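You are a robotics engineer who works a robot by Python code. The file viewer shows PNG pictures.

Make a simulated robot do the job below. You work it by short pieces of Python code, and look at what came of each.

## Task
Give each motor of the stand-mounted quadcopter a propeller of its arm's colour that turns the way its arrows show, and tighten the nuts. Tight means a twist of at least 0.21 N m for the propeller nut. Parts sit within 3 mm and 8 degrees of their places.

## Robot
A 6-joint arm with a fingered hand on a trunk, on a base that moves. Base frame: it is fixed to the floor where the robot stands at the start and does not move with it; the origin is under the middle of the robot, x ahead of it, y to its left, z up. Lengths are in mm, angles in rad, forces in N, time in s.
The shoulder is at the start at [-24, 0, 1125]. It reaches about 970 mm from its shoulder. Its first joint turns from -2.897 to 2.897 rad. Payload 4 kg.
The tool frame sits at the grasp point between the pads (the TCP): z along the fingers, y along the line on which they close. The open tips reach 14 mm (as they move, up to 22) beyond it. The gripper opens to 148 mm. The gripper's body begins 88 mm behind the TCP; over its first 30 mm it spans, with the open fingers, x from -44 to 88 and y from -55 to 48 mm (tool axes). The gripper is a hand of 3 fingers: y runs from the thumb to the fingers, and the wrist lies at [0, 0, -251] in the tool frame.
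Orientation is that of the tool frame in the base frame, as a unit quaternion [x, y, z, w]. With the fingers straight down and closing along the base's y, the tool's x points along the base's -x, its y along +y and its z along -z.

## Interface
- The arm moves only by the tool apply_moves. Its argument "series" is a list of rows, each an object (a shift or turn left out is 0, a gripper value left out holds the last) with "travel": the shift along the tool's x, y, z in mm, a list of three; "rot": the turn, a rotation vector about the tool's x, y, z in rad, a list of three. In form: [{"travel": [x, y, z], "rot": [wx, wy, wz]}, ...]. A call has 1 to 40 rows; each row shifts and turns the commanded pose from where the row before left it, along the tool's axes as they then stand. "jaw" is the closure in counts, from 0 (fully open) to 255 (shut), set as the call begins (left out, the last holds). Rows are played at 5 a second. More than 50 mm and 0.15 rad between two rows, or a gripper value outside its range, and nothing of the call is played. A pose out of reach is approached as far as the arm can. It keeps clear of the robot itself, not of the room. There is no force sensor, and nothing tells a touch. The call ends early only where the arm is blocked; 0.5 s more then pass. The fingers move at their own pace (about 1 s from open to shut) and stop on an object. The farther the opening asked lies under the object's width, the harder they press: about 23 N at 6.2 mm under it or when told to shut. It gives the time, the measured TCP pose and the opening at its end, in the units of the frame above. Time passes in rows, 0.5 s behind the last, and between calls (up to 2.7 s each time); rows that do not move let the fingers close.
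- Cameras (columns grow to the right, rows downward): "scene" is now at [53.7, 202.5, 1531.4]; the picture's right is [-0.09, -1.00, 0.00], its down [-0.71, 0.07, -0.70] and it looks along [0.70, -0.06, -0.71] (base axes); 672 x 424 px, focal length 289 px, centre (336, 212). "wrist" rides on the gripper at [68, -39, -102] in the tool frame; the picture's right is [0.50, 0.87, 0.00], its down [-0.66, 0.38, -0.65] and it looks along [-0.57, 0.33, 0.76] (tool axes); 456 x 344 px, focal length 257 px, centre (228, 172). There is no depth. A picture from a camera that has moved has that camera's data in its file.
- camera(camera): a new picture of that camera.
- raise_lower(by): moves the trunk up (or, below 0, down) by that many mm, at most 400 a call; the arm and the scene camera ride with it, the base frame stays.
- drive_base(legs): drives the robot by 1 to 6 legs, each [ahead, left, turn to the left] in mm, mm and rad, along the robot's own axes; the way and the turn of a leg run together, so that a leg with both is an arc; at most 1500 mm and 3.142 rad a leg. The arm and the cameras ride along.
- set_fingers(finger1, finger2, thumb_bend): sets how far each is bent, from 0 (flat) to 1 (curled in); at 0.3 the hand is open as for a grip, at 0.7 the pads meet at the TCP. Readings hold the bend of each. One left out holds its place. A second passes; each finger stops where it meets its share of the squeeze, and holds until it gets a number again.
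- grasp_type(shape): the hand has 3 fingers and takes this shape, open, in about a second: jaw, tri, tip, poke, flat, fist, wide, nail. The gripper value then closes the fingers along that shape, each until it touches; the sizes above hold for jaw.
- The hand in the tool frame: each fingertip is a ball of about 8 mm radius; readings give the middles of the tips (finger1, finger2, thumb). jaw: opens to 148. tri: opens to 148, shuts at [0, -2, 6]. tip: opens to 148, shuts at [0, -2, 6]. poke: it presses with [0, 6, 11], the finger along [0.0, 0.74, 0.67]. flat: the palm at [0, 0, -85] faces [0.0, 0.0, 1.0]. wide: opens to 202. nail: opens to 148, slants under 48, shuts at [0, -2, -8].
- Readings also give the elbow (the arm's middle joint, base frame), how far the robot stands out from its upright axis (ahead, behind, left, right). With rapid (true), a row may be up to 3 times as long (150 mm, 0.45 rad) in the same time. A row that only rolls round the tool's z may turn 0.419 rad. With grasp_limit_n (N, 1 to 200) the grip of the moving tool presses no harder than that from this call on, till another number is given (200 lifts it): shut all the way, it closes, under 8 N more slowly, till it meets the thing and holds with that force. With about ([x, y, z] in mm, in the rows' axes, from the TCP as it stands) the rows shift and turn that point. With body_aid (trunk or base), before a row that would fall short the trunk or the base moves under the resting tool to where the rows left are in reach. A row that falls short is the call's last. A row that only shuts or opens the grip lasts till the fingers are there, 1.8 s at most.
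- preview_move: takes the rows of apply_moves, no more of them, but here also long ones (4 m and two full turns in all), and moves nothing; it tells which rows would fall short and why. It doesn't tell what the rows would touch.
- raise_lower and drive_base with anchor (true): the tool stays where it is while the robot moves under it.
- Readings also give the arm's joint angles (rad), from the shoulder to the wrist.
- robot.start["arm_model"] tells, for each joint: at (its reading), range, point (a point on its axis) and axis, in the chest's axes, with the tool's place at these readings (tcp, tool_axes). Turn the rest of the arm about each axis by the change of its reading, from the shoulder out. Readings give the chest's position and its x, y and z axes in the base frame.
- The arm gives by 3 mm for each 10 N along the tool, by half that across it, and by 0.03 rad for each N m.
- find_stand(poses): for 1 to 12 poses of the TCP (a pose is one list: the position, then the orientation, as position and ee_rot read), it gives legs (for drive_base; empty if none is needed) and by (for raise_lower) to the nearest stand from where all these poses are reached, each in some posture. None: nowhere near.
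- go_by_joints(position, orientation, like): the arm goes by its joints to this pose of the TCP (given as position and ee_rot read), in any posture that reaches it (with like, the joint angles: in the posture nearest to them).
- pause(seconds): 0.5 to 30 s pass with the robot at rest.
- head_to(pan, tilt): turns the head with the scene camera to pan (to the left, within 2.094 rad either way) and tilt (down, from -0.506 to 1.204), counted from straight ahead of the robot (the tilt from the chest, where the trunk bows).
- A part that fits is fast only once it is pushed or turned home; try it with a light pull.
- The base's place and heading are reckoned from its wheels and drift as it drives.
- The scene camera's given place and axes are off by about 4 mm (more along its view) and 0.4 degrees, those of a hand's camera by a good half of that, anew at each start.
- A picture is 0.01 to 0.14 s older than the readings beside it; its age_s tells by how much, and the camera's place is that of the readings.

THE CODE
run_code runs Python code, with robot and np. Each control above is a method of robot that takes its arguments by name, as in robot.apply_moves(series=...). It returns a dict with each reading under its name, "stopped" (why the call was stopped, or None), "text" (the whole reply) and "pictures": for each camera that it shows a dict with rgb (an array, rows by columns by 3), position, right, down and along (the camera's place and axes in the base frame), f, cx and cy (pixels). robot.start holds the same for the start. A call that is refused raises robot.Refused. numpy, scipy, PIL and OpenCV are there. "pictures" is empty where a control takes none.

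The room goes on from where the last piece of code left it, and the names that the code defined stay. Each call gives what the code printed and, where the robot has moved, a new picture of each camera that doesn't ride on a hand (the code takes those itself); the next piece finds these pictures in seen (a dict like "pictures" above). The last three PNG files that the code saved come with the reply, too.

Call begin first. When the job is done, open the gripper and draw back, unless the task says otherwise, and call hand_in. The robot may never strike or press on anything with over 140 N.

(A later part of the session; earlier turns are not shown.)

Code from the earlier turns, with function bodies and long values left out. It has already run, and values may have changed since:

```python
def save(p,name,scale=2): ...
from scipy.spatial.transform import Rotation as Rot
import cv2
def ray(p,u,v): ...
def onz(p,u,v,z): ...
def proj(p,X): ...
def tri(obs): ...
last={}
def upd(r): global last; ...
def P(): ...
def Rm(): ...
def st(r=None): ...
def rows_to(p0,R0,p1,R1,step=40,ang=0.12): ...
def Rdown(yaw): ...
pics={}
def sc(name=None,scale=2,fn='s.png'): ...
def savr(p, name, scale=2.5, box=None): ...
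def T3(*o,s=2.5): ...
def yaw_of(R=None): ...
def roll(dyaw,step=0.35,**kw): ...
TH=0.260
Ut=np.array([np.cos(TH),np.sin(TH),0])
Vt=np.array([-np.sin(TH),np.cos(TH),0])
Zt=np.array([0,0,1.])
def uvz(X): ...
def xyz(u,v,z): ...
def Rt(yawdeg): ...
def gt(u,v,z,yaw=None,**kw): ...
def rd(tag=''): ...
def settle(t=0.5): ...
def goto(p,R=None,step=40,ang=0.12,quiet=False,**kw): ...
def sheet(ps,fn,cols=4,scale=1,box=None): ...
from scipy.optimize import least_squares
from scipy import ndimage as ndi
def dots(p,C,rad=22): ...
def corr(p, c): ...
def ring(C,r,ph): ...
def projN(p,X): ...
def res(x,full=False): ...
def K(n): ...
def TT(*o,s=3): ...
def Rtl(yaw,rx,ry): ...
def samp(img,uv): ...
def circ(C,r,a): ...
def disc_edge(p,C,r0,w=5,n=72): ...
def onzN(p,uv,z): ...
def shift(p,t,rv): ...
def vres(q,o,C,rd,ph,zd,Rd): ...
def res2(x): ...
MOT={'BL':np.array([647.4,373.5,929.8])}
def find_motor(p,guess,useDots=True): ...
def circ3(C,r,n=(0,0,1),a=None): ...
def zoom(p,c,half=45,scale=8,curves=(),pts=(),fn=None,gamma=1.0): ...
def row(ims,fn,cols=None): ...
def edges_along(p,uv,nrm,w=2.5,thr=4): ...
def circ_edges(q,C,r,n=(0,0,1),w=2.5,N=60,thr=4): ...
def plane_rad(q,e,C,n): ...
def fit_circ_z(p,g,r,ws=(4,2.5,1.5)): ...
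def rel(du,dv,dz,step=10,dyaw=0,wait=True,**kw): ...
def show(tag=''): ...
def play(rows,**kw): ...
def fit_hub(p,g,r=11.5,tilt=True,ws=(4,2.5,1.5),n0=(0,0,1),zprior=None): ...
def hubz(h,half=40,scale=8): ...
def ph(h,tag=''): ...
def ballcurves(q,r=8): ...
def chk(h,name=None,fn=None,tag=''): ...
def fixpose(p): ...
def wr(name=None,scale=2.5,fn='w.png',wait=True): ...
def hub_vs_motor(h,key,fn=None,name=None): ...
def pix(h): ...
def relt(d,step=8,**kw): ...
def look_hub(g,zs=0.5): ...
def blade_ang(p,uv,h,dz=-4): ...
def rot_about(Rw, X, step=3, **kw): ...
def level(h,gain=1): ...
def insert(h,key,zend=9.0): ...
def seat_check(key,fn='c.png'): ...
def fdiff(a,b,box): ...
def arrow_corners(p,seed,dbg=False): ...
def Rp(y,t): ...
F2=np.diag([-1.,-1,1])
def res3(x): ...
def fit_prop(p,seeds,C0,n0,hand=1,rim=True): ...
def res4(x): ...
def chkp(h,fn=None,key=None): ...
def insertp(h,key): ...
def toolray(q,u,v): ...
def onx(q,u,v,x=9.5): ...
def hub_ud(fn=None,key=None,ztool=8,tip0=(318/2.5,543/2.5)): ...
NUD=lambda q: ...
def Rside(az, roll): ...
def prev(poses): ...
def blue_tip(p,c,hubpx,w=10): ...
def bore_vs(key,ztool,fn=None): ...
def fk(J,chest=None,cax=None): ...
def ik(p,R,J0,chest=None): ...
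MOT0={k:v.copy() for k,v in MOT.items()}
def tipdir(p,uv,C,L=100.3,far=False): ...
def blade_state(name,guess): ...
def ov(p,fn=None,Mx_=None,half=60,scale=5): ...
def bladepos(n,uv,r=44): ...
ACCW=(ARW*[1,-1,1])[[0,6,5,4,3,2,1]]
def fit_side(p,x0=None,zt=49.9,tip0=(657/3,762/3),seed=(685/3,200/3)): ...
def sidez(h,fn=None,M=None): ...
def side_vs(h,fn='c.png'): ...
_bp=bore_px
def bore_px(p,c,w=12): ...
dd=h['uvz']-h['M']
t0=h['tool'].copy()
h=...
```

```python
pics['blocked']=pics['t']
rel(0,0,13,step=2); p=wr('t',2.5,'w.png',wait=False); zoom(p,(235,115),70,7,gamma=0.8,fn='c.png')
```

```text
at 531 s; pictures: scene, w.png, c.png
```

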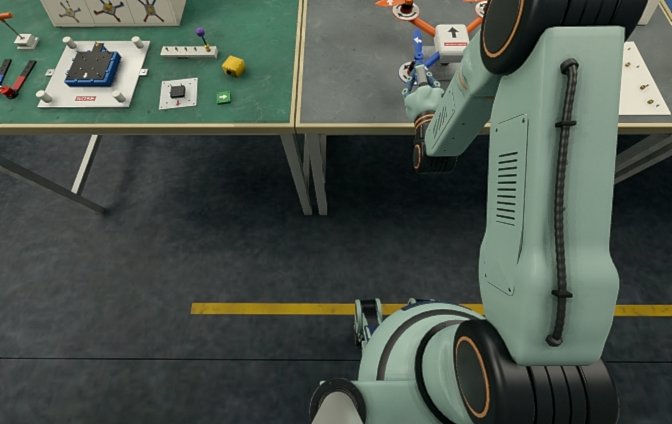

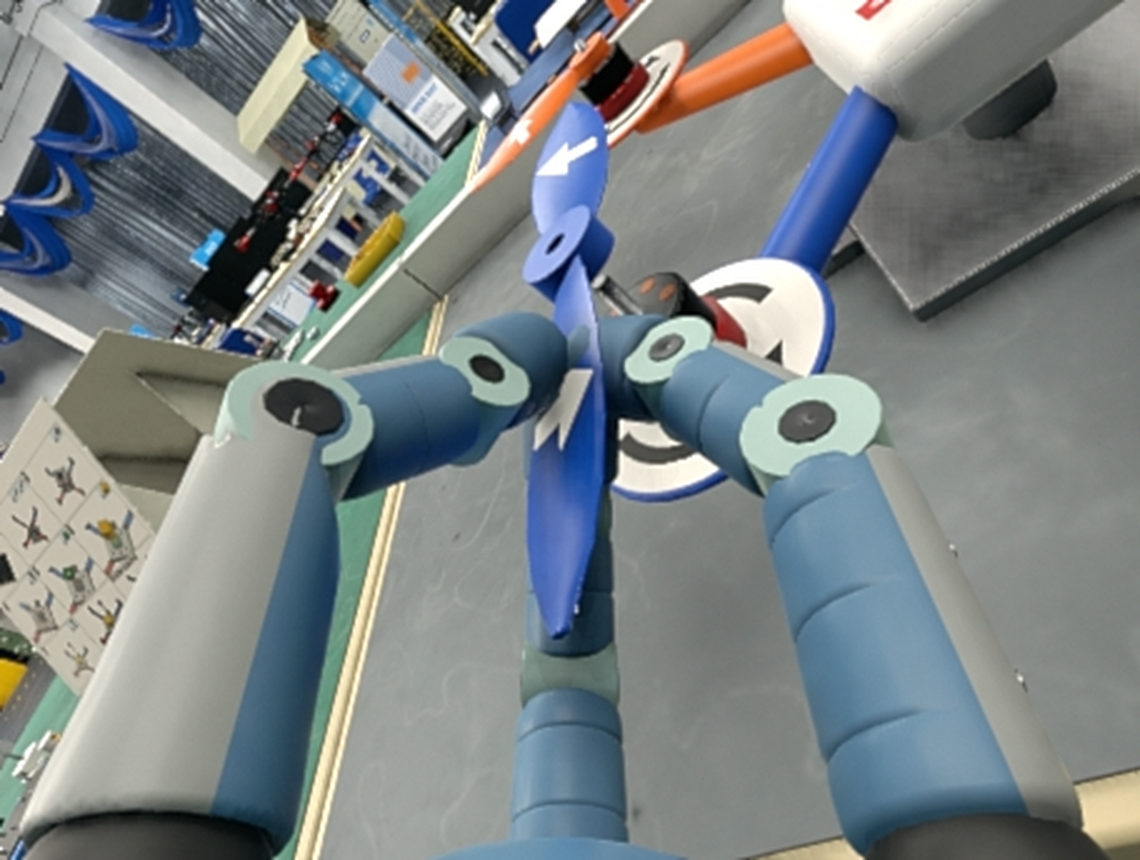

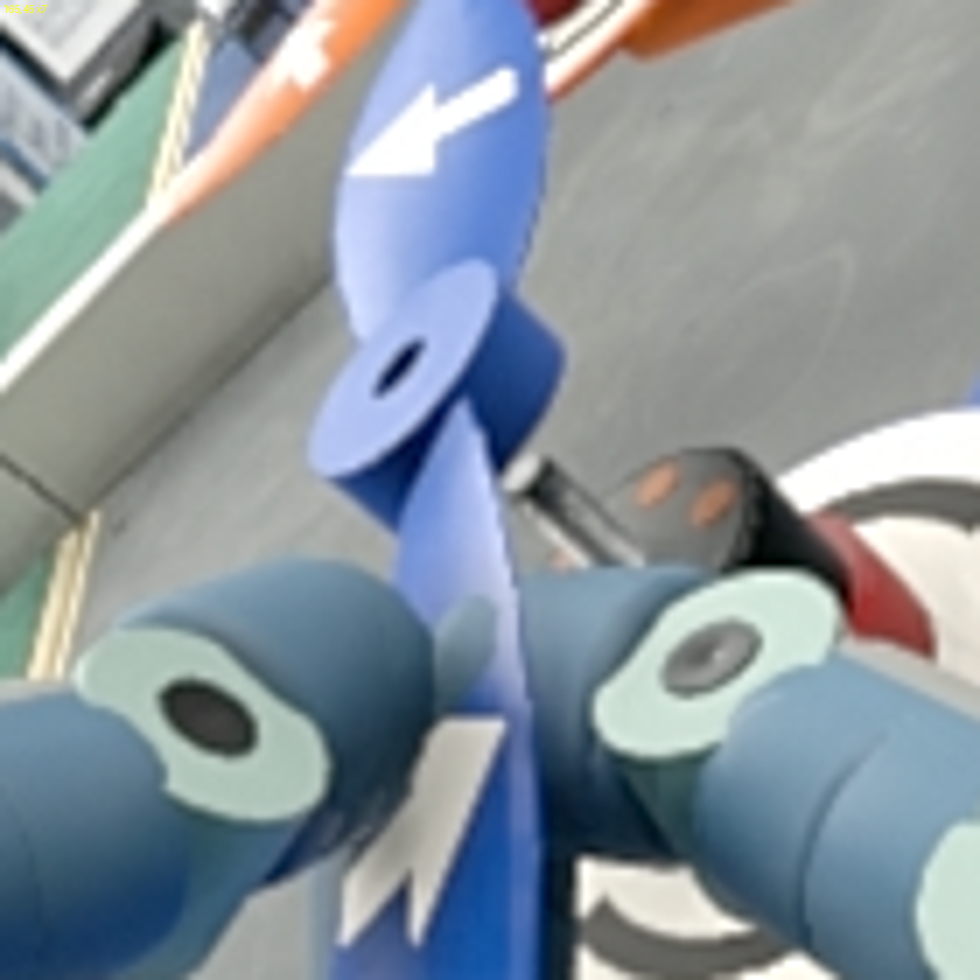

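```python
def fit_side2(p,x,b,seed,near,tp0):
    q=K(p); b=_bp(p,b,4); ac=arrow_corners(q,seed); tp=blue_tip(p,tp0,b,7); e=np.zeros((0,2))
    def e_res(q,e,C,n):
        cv=projN(q,circ3(C,11.6,n,np.linspace(0,2*np.pi,721))); dd=np.linalg.norm(e[:,None]-cv[None],axis=-1); i=np.clip(dd.argmin(1),1,719)
        t=cv[i+1]-cv[i-1]; t/=np.linalg.norm(t,axis=1)[:,None]; w=e-cv[i]; return (w[:,0]*t[:,1]-w[:,1]*t[:,0])/0.4
    def rs(x):
        R=Rp(x[3],x[4:]); out=[(projN(q,x[:3])-b)/0.3,(projN(q,x[:3]+R@[-100.3,0,-4.25])-tp)/2]
        if ac is not None: out.append((projN(q,x[:3]+ACCW@R.T)-ac).ravel()/0.7)
        for i,uv in near: out.append((projN(q,x[:3]+R@(ACCW[i]@F2))-uv)/1.0)
        if len(e): out.append(e_res(q,e,x[:3],R[:,2]))
        return np.concatenate(out)
    x=least_squares(rs,x,x_scale='jac').x
    for w in (2,1.3):
        e=circ_edges(q,x[:3],11.6,Rp(x[3],x[4:])[:,2],w=w); f=least_squares(rs,x,loss='soft_l1',x_scale='jac'); x=f.x
    R=Rp(x[3],x[4:]); n=R[:,2]; C=x[:3]; print('sd',np.sqrt(np.diag(np.linalg.inv(f.jac.T@f.jac)))[:3])
    return dict(C=C,n=n,R=R,x=x,uvz=uvz(C),tool=q['R'].T@(C-q['tcp']),tilt=np.degrees([n@Ut,n@Vt]),e=np.r_[e,[b,tp]],q=q,med=np.median(np.abs(rs(x))),ac=ac,b=b)
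cz=lambda a,b:np.array([165+a/7,45+b/7])
h=fit_side(pics['f9']); print(projN(h['q'],h['C']+ACCW@F2@h['R'].T))
q=K('t'); x0=np.r_[q['tcp']+q['R']@np.array([7.5,-9,49.5]),h['x'][3],0,0]
near=[(0,cz(505,718)),(6,cz(417,950)),(5,cz(412,868)),(4,cz(340,950)),(3,cz(345,883))]
hh=fit_side2(pics['t'],x0,cz(400,366),cz(410,145),near,(560/2.5,636/2.5)); ph(hh); M=find_motor(pics['t'],MOT['BL']); print(M,hh['uvz']-M[0]); sidez(hh,'c.png',M[0])
```

```text
[[238.35 147.62]
 [225.41 147.85]
 [225.   158.26]
 [215.12 170.49]
 [213.81 180.94]
 [224.42 168.87]
 [223.98 181.37]]
sd [0.63 0.44 0.27]
 hub [653.19 366.74 960.64] tool [ 8.17 -9.82 48.47] tilt [-1.5  -0.33] med 0.427 62
(array([654.98, 366.77, 929.69]), 38, 1, np.float64(0.42311558812227196)) [-1.79 -0.03 30.95]
at 531 s; pictures: c.png
```

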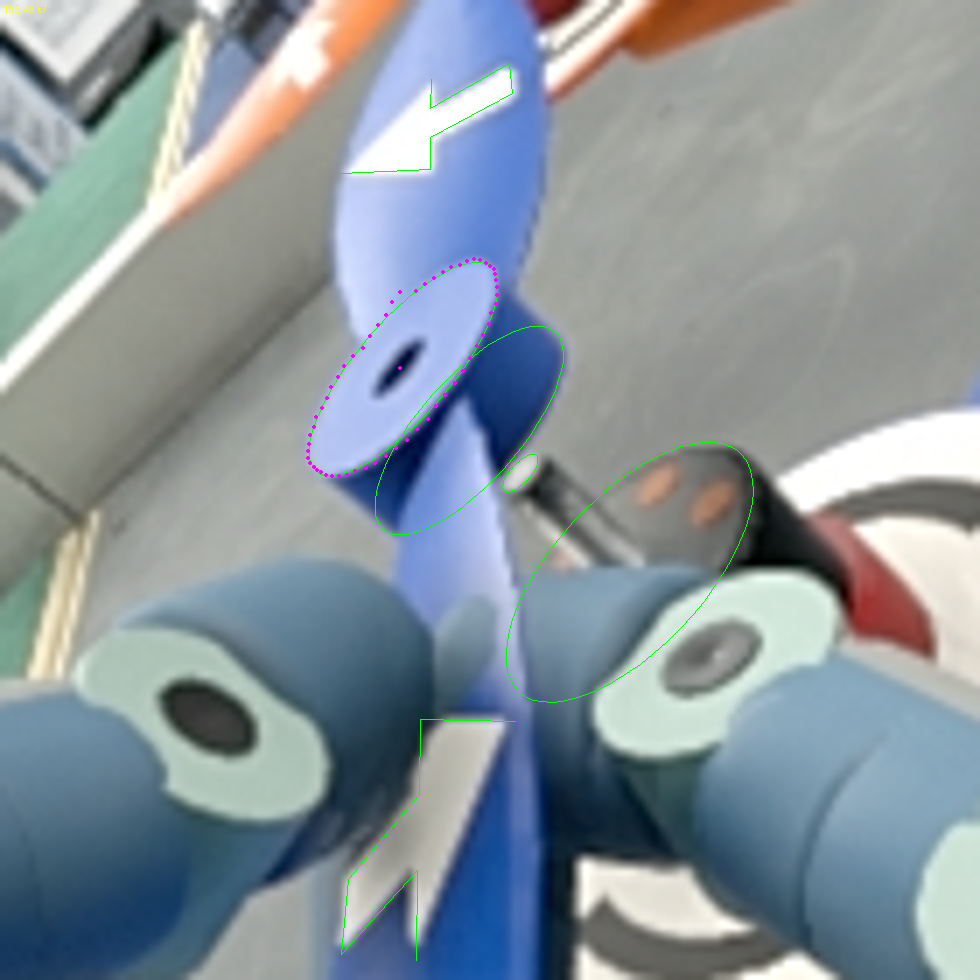

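```python
HT=hh['tool'].copy(); b0=hh['b'].copy(); tmpl=cv2.cvtColor(pics['t']['rgb'],cv2.COLOR_RGB2GRAY)[88:106,213:231].astype(np.float32)
def side_step():
    p=wr('t',fn=None,wait=False); g=cv2.cvtColor(p['rgb'],cv2.COLOR_RGB2GRAY)[70:124,195:249].astype(np.float32)
    r=cv2.matchTemplate(g,tmpl,cv2.TM_CCOEFF_NORMED); iy,ix=np.unravel_index(r.argmax(),r.shape); b=_bp(p,b0+[ix-18,iy-18],4)
    q=K(p); o,dd=toolray(q,*b); Xt=o+dd*(HT[2]-o[2])/dd[2]; M=find_motor(p,MOT['BL'])[0]; d_=uvz(q['tcp']+q['R']@Xt)-M
    print('db',b-b0,'d',d_); return d_,b-b0
rel(1.8,0,-4.5,step=2); d_,db=side_step()
for i in range(2):
    if np.hypot(*d_[:2])>0.45: rel(-d_[0],-d_[1],0); d_,db=side_step()
for dz in (-1.5,-1.5,-1.5,-2,-2,-2):
    rel(0,0,dz,step=1); d_,db=side_step()
    if np.linalg.norm(db)>2.2: print('blocked'); break
zoom(pics['t'],(235,115),70,7,gamma=0.8,fn='c.png')
```

```text
db [-0.11 -0.68] d [-0.48 -0.42 26.59]
db [-0.11 -0.68] d [ 0.44 -0.37 26.57]
db [-0.08  0.17] d [ 0.45  1.05 26.09]
db [-0.08  0.17] d [ 0.05  1.06 24.76]
db [-0.25 -0.27] d [-0.06  0.95 23.52]
db [ 0.92 -0.54] d [-0.28  0.19 22.32]
db [ 0.97 -0.57] d [-0.38  0.13 20.38]
db [ 0.92 -0.17] d [-0.51  0.23 18.13]
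db [-1.58  2.4 ] d [-0.21  2.6  15.5 ]
blocked
at 541 s; pictures: scene, c.png
```

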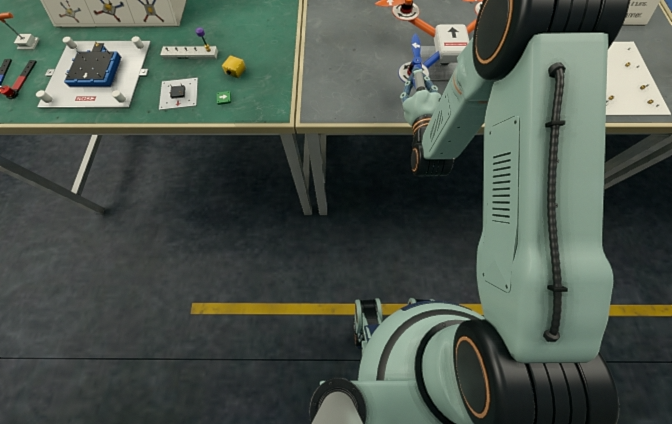

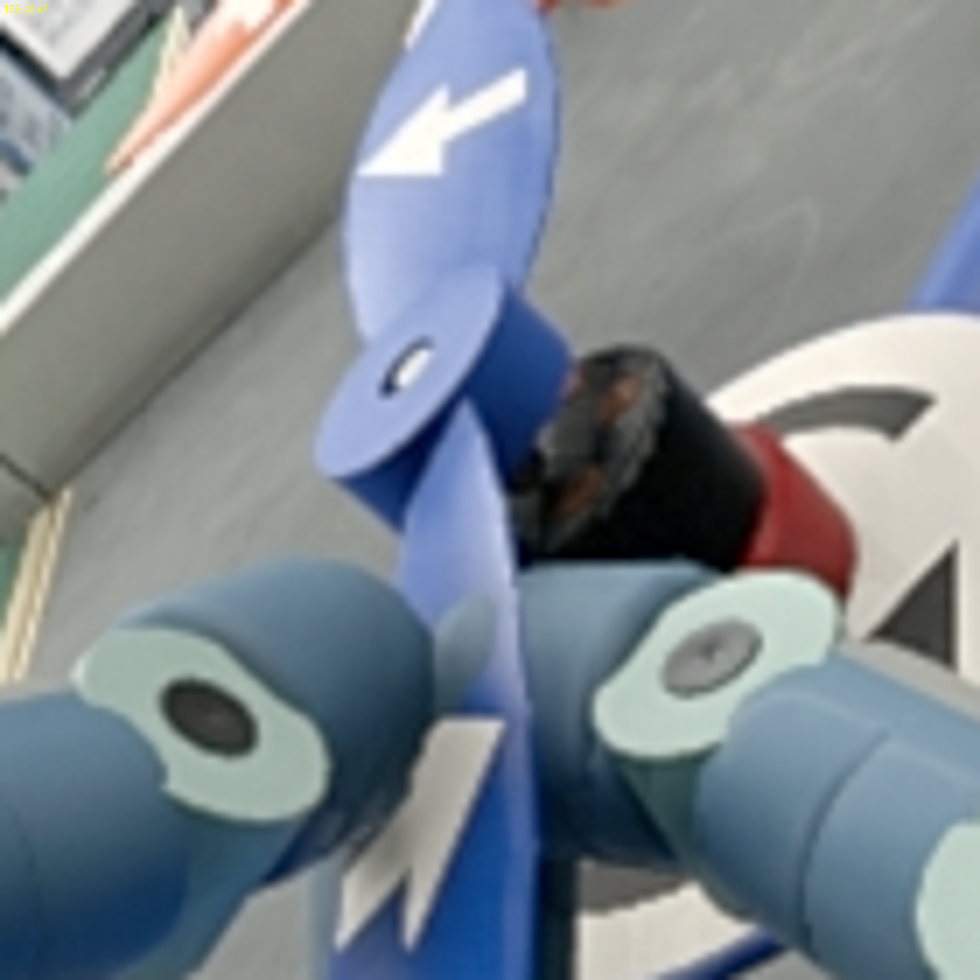

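```python
rel(0,0,-6,step=1.5); i1=zoom(wr('t',fn=None,wait=False),(235,115),70,5,gamma=0.8)
play([{}]*4,jaw=212); relt([0,0,-15],step=3); play([{}]*3,jaw=160); relt([0,0,-70],step=8); show(); p=wr('f10',2.5,'w.png'); i2=zoom(p,(255,70),70,5,gamma=0.8); row([i1,i2],'c.png')
```

```text
TCP [523.1  372.33 937.9 ] yaw -187.9 tilt uv [57.24  0.45] open 57.6 tips [[30.4, 18.6, 5.7], [-30.6, 17.7, 6.1], [-0.7, -36.3, 5.1]] t 550.4
at 551 s; pictures: scene, w.png, c.png
```

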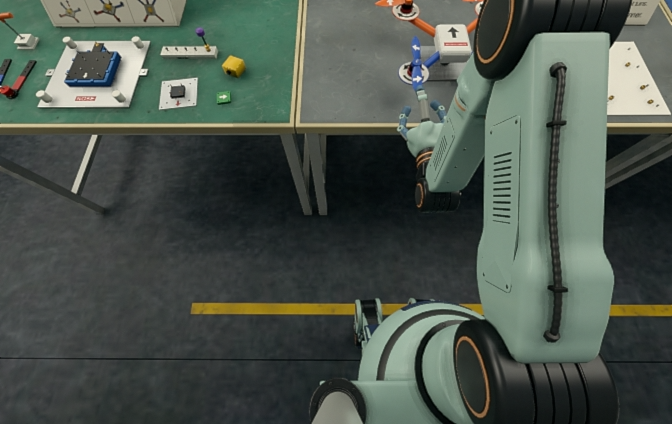

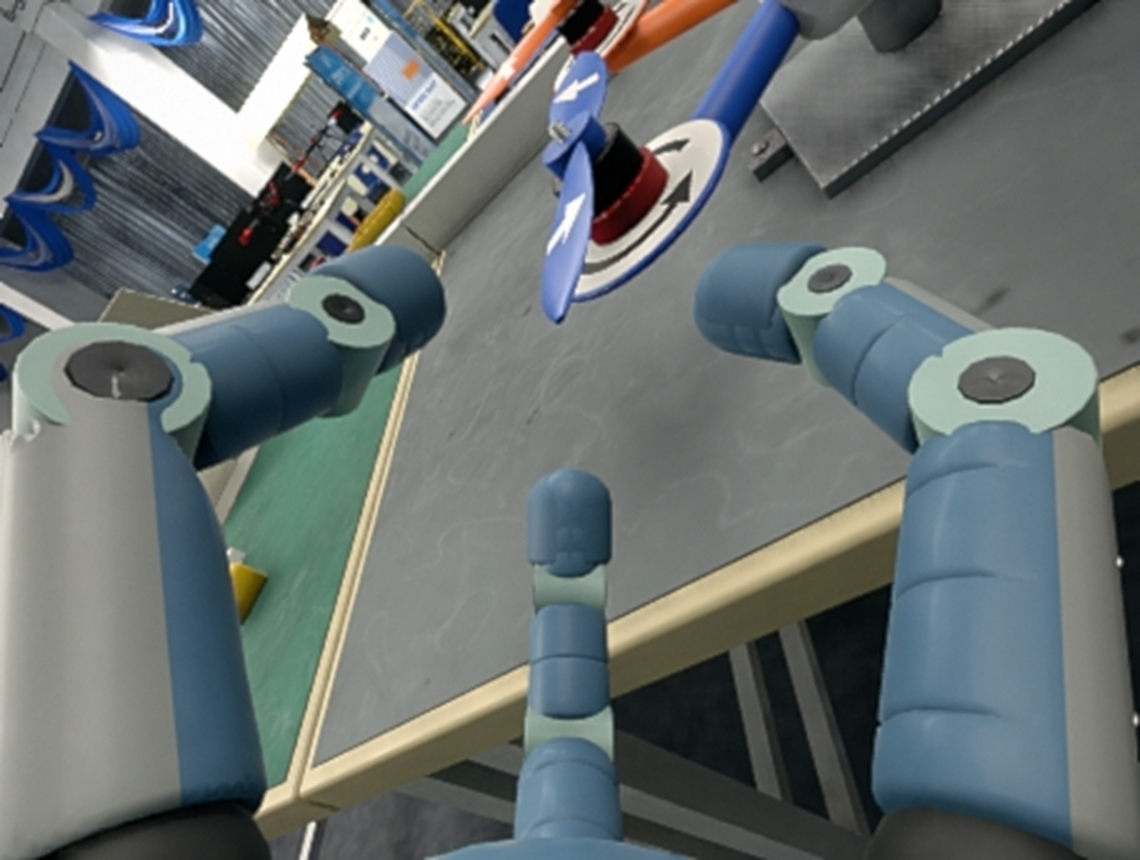

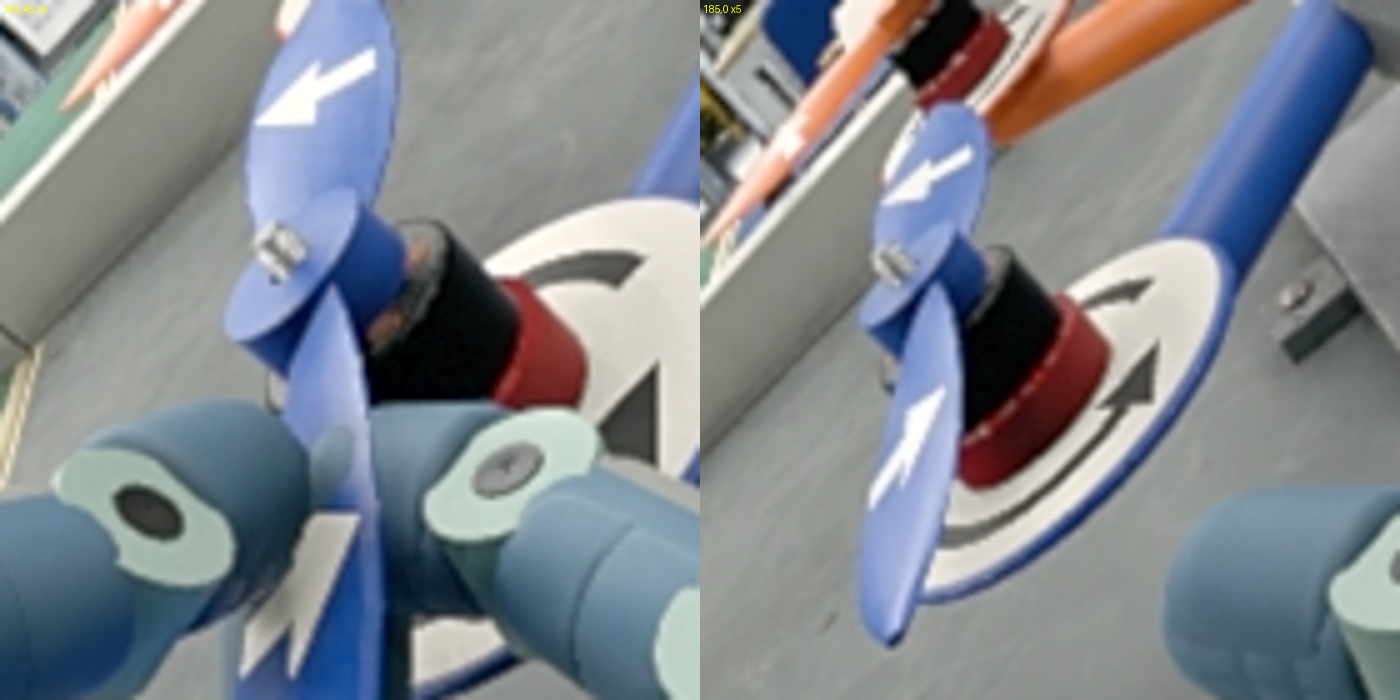

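```python
rel(0,0,90,step=20); rel(45,0,60,step=20); play([{'rot':[0,0,-np.pi/10]}]*9); settle(); print(last['joint angles'])
pt=xyz(400,368,1100); Rg=Rt(-90); J,e=ik(pt,Rg,[0,0.2,0,1.7,0,1.0,0]); print(J,e)
r=upd(robot.go_by_joints(position=[float(a) for a in pt],orientation=[float(a) for a in Rot.from_matrix(Rg).as_quat()],like=[float(a) for a in J])); show(); print(last['joint angles'])
r=upd(robot.drive_base(legs=[[0,-340,0],[250,0,0]])); print(r['stopped'],last['robot x, y, heading'],uvz([*last['robot x, y, heading'][:2],0]))
S=sc(fn=None); print('edge',uvz(onz(S,200,215,822)),uvz(onz(S,600,215,822)))
```

```text
[-0.003, 0.422, 0.0, 2.34, -0.009, -1.279, 0.037]
[ 0.    0.07  0.    1.88  0.    1.07 -0.01] 0.00010390201327126273
 TCP [ 399.16  369.71 1100.4 ] yaw -89.9 tilt uv [ 0.32 -0.04] open 57.6 tips [[31.1, 18.4, 4.8], [-30.6, 17.7, 6.1], [-0.7, -36.3, 5.1]] t 560.4
[-0.002, 0.063, 0.0, 1.88, -0.002, 1.063, -0.002]
None [224.9, 100.3, 0.25] [243.13  39.11   0.  ]
edge [524.74 587.55 822.  ] [ 519.05 -417.89  822.  ]
at 566 s; pictures: scene
```

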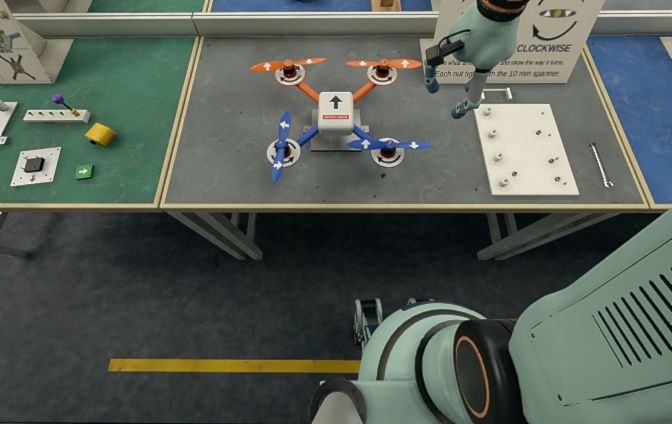

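```python
r=upd(robot.drive_base(legs=[[95,0,0]])); print(r['stopped'],last['robot x, y, heading'],uvz([*last['robot x, y, heading'][:2],0]))
play([{}]*3,jaw=60)
ims=[]; off=np.zeros(3)
for key,yaw in [('BR',-40),('BL',-100),('OL',-40),('OR',-40)]:
    g=MOT0[key]+off; gt(g[0],g[1],1020,yaw,quiet=True); res_=[]
    gt(g[0],g[1],985,yaw,quiet=True)
    p=wr(fn=None,wait=False); M=find_motor(p,g)[0]; M=find_motor(p,M)[0]; res_.append(M)
    for dy in (-12,24):
        rel(0,0,0,dyaw=dy); p=wr(fn=None,wait=False); r_=find_motor(p,M); res_.append(r_[0])
    MOT[key]=np.mean(res_,0); off=MOT[key]-MOT0[key]; print(key,MOT[key],off,np.std(res_,0),r_[1:])
    q=K(p); X=xyz(*res_[-1]); ims.append(zoom(q,projN(q,X),75,4,curves=[projN(q,circ3(X+[0,0,8.5],11.6)),projN(q,circ3(X+[0,0,15],2.2))],gamma=0.8))
    rel(0,0,35,step=20)
row(ims,'c.png',2)
```

```text
None [312.7, 116.3, 0.255] [332.09  32.     0.  ]
BR [651.36 120.92 930.26] [ 7.09 -2.72  0.53] [0.28 0.36 0.28] (47, 0, np.float64(0.16439606912129534))
BL [654.51 371.5  929.42] [ 7.11 -2.   -0.38] [0.73 0.24 0.12] (56, 0, np.float64(0.18297244416282865))
OL [904.31 367.74 929.17] [ 7.25 -4.02 -1.43] [0.13 0.52 0.14] (44, 0, np.float64(0.2631262850170799))
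OR [901.67 118.01 929.99] [ 7.47 -3.02 -1.68] [0.7  0.34 0.21] (48, 0, np.float64(0.21819526846178405))
at 601 s; pictures: scene, c.png
```

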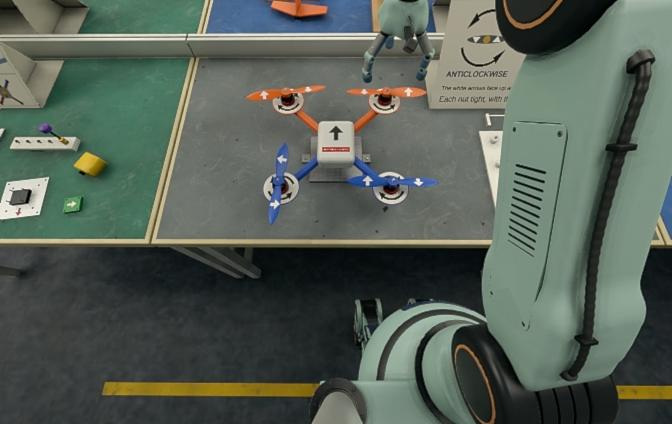

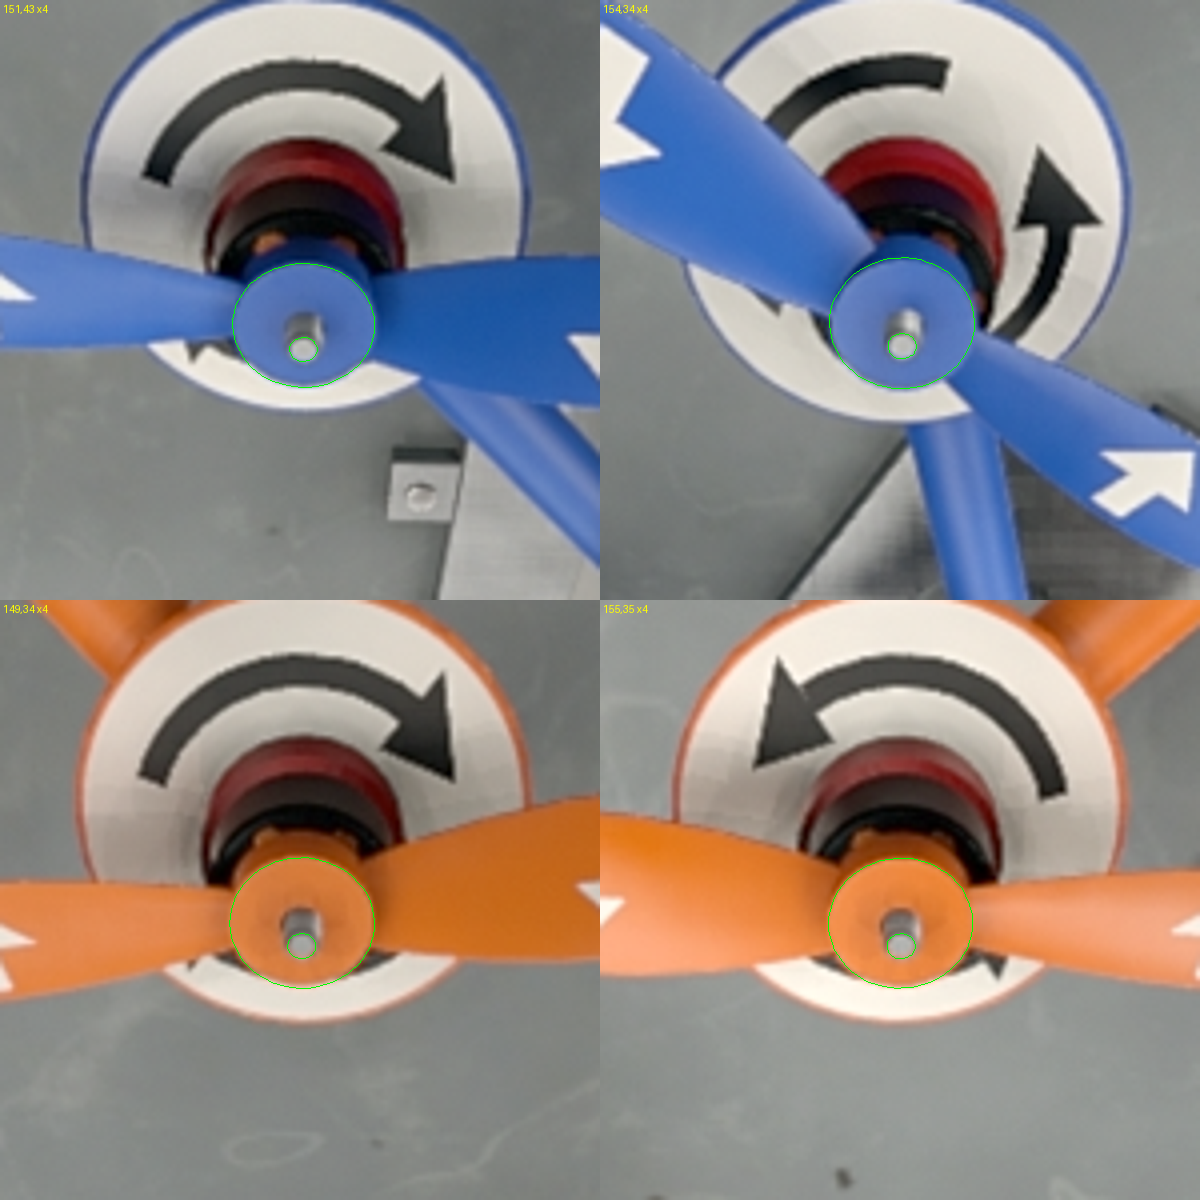

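```python
OFF=np.array([7.2,-2.2,0])
NUT={k:np.array(v)+OFF for k,v in dict(n1=(608.4,-323.6,834),n2=(661.9,-322.7,834),n3=(751.2,-313.5,834),n4=(624.2,-217.4,834)).items()}
gt(760,0,1020,-60,quiet=True); g=NUT['n4']; play([{}]*2,jaw=170); gt(g[0],g[1],1000,-60,quiet=True); gt(g[0],g[1],875,-60)
ims=[];NV=[]
for dy in (0,-60,-60):
    rel(0,0,0,dyaw=dy); p=wr(fn=None,wait=False); NV.append(p); q=K(p); ims.append(zoom(q,projN(q,xyz(*g)),20,14,gamma=0.8))
row(ims,'c.png'); save(p,'w.png',2.5)
```

```text
at [ 630.96 -220.73  875.3 ] err [-0.44 -1.13  0.3 ] ang [0.   0.   0.07] t 608.8
at 615 s; pictures: scene, c.png, w.png
```

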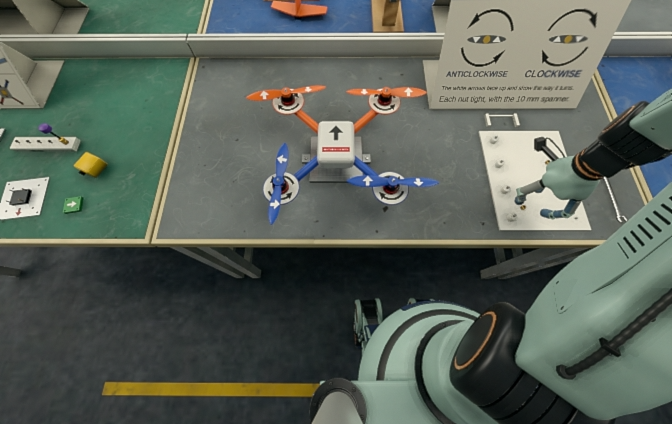

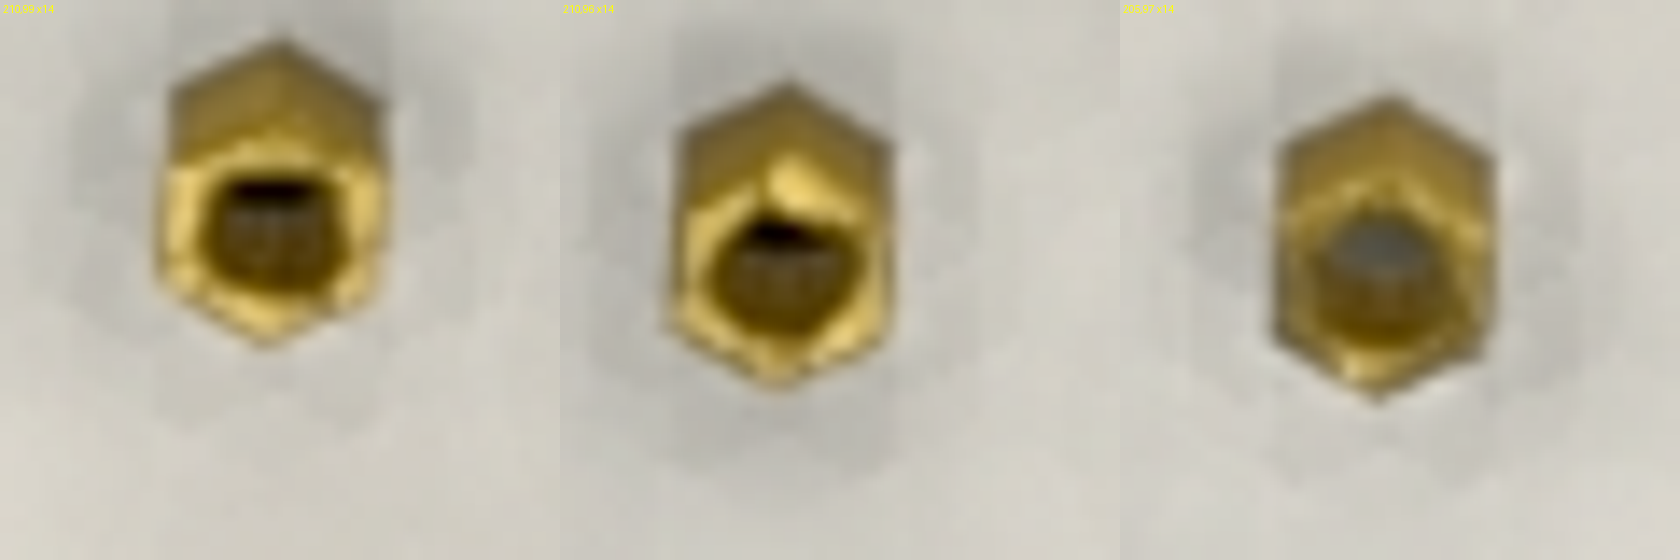

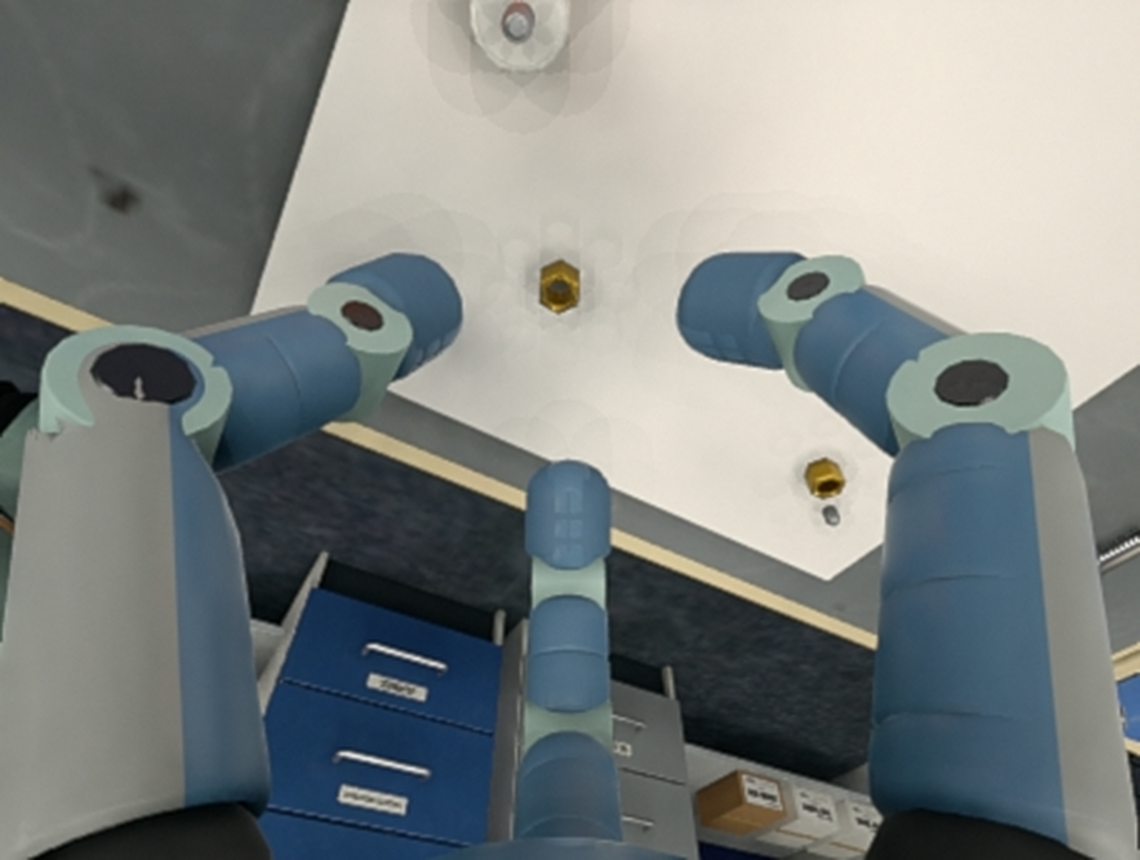

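```python
def hexv(C,yaw,af=10,h=8,n=None):
    a=yaw+TH+np.pi/6+np.arange(6)*np.pi/3; r=af/np.sqrt(3); ring_=np.c_[r*np.cos(a),r*np.sin(a),np.zeros(6)]
    V=np.r_[ring_,ring_+[0,0,h]]
    if n is not None: V=V@Rot.from_rotvec(np.cross(Zt,n)).as_matrix().T
    return C+V   # C bottom centre; yaw = direction of a flat's normal (table frame)
def hull_dist(poly,e):
    H=cv2.convexHull(poly.astype(np.float32),returnPoints=False)[:,0]; Pn=poly[H]; E=np.roll(Pn,-1,0)-Pn; N=np.c_[E[:,1],-E[:,0]]; N/=np.linalg.norm(N,axis=1)[:,None]
    if ((Pn.mean(0)-Pn)*N).sum(1).max()>0: N=-N
    return ((e[:,None]-Pn[None])*N[None]).sum(-1).max(1)
def nut_contour(p,c,w=22):
    img=p['rgb'].astype(np.float32); x0,y0=int(c[0]-w),int(c[1]-w); cr=cv2.resize(img[y0:y0+2*w,x0:x0+2*w],None,fx=4,fy=4,interpolation=cv2.INTER_CUBIC)
    b=cr[...,2]; m0=(cr[...,0]-b>35); lab,n=ndi.label(m0); sz=ndi.sum(m0,lab,range(1,n+1)); m0=ndi.binary_fill_holes(ndi.binary_closing(lab==1+np.argmax(sz),iterations=3))
    rg=ndi.binary_dilation(m0,iterations=12)&~ndi.binary_dilation(m0,iterations=7); hi=np.median(b[rg]); lo=np.median(b[ndi.binary_erosion(m0,iterations=4)])
    m=ndi.binary_fill_holes((b<(hi+lo)/2+5)&ndi.binary_dilation(m0,iterations=8))
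    c=max(cv2.findContours(m.astype(np.uint8),cv2.RETR_EXTERNAL,cv2.CHAIN_APPROX_NONE)[0],key=len)[:,0][::3]
    return (c+0.5)/4+[x0,y0]
ZB=825.8
def fit_nut(p,g,free=False,af=10.0,h=8.0):
    q=K(p); e=nut_contour(p,projN(q,xyz(g[0],g[1],ZB+4))); C=onz(q,*e.mean(0),ZB+4); best=None
    for y0 in (0,0.35,0.7):
        def rs(x): return np.r_[hull_dist(projN(q,hexv(np.r_[x[:2],ZB],x[2],x[3],x[4])),e)+0.125,(x[3]-af)*(0.1 if free else 3),(x[4]-h)*(0.1 if free else 3)]
        f=least_squares(rs,[C[0],C[1],y0,af,h],loss='soft_l1',f_scale=0.3)
        if best is None or f.cost<best.cost: best=f
    x=best.x; C=np.r_[x[:2],ZB]
    return dict(C=C,uvz=uvz(C),yaw=np.degrees(x[2])%60,af=x[3],h=x[4],rms=np.std(best.fun),tool=q['R'].T@(C-q['tcp']),q=q,e=e)
for p in NV:
    n_=fit_nut(p,g,True); print(n_['uvz'],n_['yaw'],n_['af'],n_['h'],n_['rms'])
```

```text
[ 628.7  -219.09  825.8 ] 54.16700941540848 9.875295099999065 7.914142656012402 0.17966440222807392
[ 628.38 -219.63  825.8 ] 56.927485267080904 9.74425042984886 8.30092440091841 0.16043408753263594
[ 630.34 -218.7   825.8 ] 57.03754325959387 9.769082544141199 7.699466809989591 0.12267308087398626
at 615 s; pictures: none, as the robot has not moved
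```

```python
g=np.array([629.1,-219.1,ZB])
rel(0,0,0,dyaw=86); upd(robot.grasp_type(shape='nail')); play([{}]*4,jaw=205); settle(); show()
def look_nut(g,fn=None):
    p=wr('t',fn=fn,wait=False); n_=fit_nut(p,g); print('nut',n_['uvz'],'tool',n_['tool'],'yaw rel %.1f'%((n_['yaw']-np.degrees(yaw_of(p['R'])-TH)-90+30)%60-30),'rms %.2f'%n_['rms']); return n_
n_=look_nut(g); relt(n_['tool']-[0,0,16]); n_=look_nut(g,'w1.png'); relt(n_['tool']-[0,0,8],step=3); n_=look_nut(g)
t0=np.array(last['fingertips'])
for i in range(9):
    rel(0,0,-1); p=wr('t',fn='w2.png',wait=False); dt=np.array(last['fingertips'])-t0; print(uvz(P())[2],uvz(p['tcp'])[2].round(1),dt.ravel())
    if (np.abs(dt).max(1)>0.01).sum()>=2: break
```

```text
TCP [ 630.35 -219.53  874.6 ] yaw -94.2 tilt uv [-0.32  0.05] open 29.6 tips [[20.3, 11.2, -7.9], [-20.0, 11.5, -7.4], [-0.6, -22.7, -7.7]] t 623.6
nut [ 629.36 -219.52  825.8 ] tool [ 2.31 -1.88 50.53] yaw rel -0.1 rms 0.28
nut [ 629.12 -218.83  825.8 ] tool [ 0.08 -0.02 15.27] yaw rel 3.2 rms 0.69
nut [ 629.47 -218.85  825.8 ] tool [-0.29 -0.57  8.7 ] yaw rel 1.1 rms 0.78
834.0 832.9 [0. 0. 0. 0. 0. 0. 0. 0. 0.]
831.3 830.9 [0. 0. 0. 0. 0. 0. 0. 0. 0.]
830.2 830.9 [0. 0. 0. 0. 0. 0. 0. 0. 0.]
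828.7 828.3 [0. 0. 0. 0. 0. 0. 0. 0. 0.]
827.7 828.5 [0. 0. 0. 0. 0. 0. 0. 0. 0.]
827.2 828.0 [0. 0. 0. 0. 0. 0. 0. 0. 0.]
825.9 827.2 [0. 0. 0. 0. 0. 0. 0. 0. 0.]
825.9 824.7 [0. 0. 0. 0. 0. 0. 0. 0. 0.]
825.6 824.5 [0. 0. 0. 0. 0. 0. 0. 0. 0.]
at 636 s; pictures: scene, w1.png, w2.png
```

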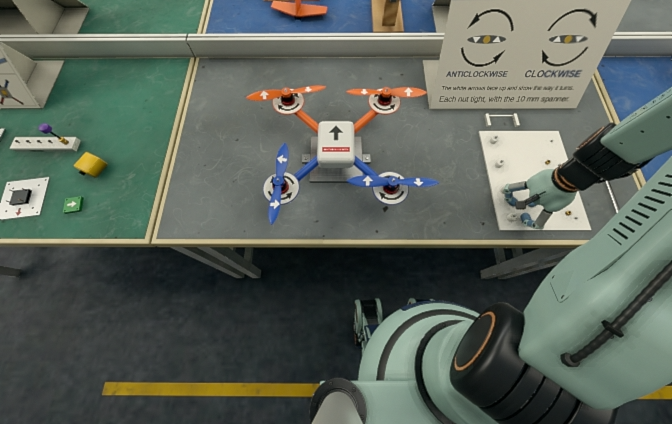

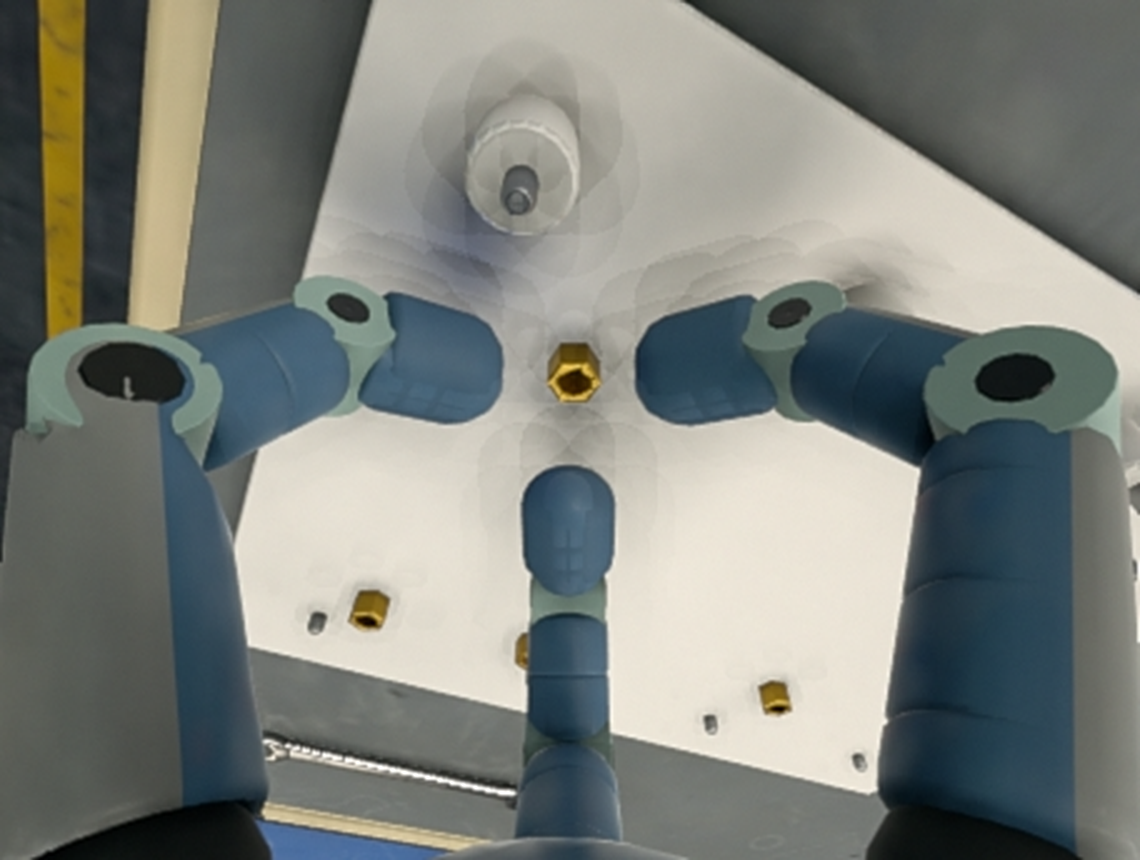

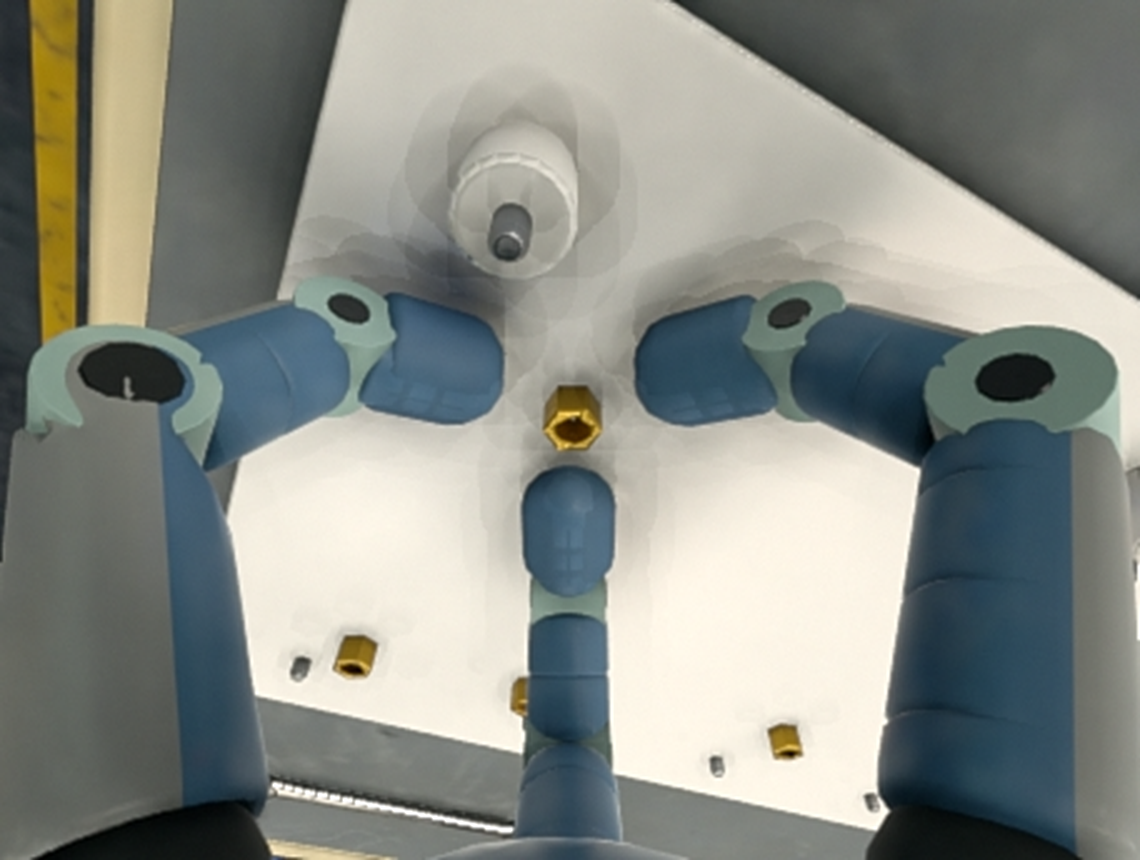

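```python
for i in range(6):
    rel(0,0,-1); p=wr('t',fn='w2.png',wait=False); dt=np.array(last['fingertips'])-t0; n_=fit_nut(p,g); print(uvz(P())[2],uvz(p['tcp'])[2].round(1),dt.ravel(),projN(n_['q'],n_['C']))
    if (np.abs(dt).max(1)>0.01).sum()>=2: break
```

```text
825.8 825.7 [-1.6  0.6 -0.2  0.   0.   0.   0.   0.   0. ] [228.83 161.49]
825.6 825.5 [-1.6  0.6 -0.2  0.9  0.1 -0.6  0.3  0.5  0.3] [229.08 161.59]
at 638 s; pictures: scene, w2.png
```

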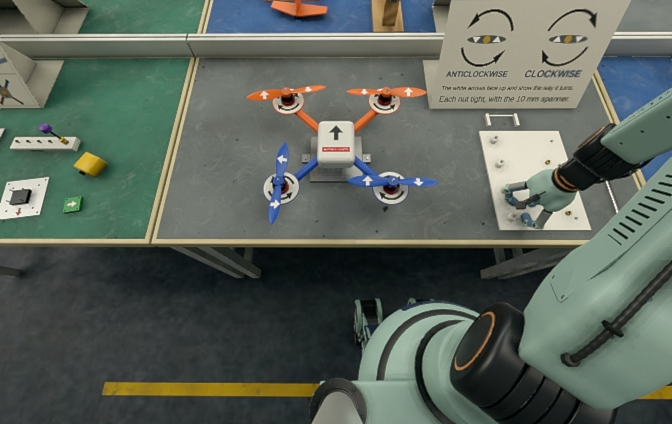

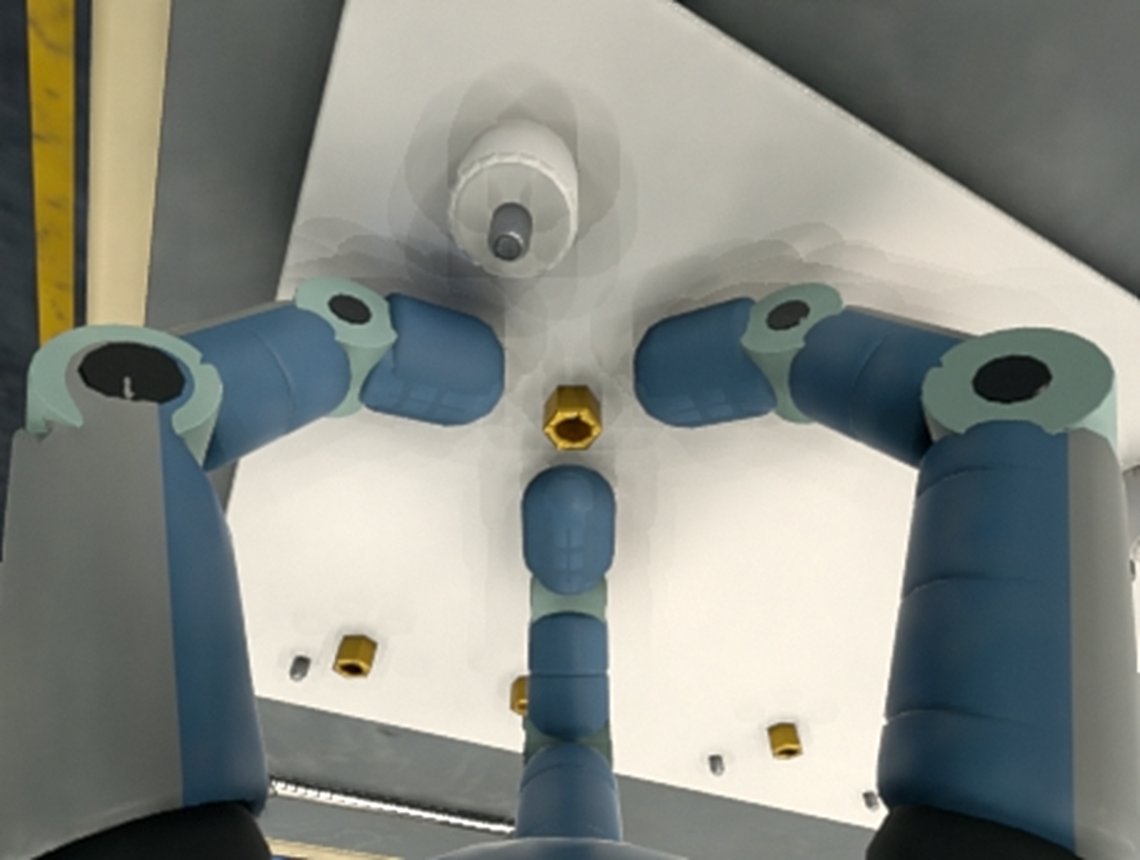

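```python
rel(0,0,1.5); show(); p0=wr(fn=None,wait=False)
play([{}]*6,jaw=255,grasp_limit_n=5); settle(); show(); p1=wr(fn=None,wait=False)
rel(0,0,8,step=4); show(); p2=wr(fn=None,wait=False); settle(2); p3=wr('t',fn='w.png',wait=False)
row([zoom(p,(228,165),30,7,gamma=0.7) for p in (p0,p1,p2,p3)],'c.png')
```

```text
TCP [ 628.87 -217.69  825.9 ] yaw -94.0 tilt uv [-0.25 -0.04] open 28.6 tips [[19.9, 12.1, -7.7], [-19.1, 11.6, -8.0], [0.2, -21.4, -7.8]] t 638.9
 TCP [ 628.85 -217.37  824.4 ] yaw -94.0 tilt uv [-0.25 -0.04] open 9.1 tips [[9.9, 5.6, -8.8], [-9.1, 5.0, -9.9], [0.7, -12.1, -8.8]] t 641.0
 TCP [ 628.44 -217.37  831.8 ] yaw -94.0 tilt uv [-0.25 -0.04] open 8.7 tips [[9.9, 5.6, -8.8], [-9.1, 5.0, -9.9], [0.7, -12.1, -8.8]] t 642.1
at 644 s; pictures: scene, w.png, c.png
```

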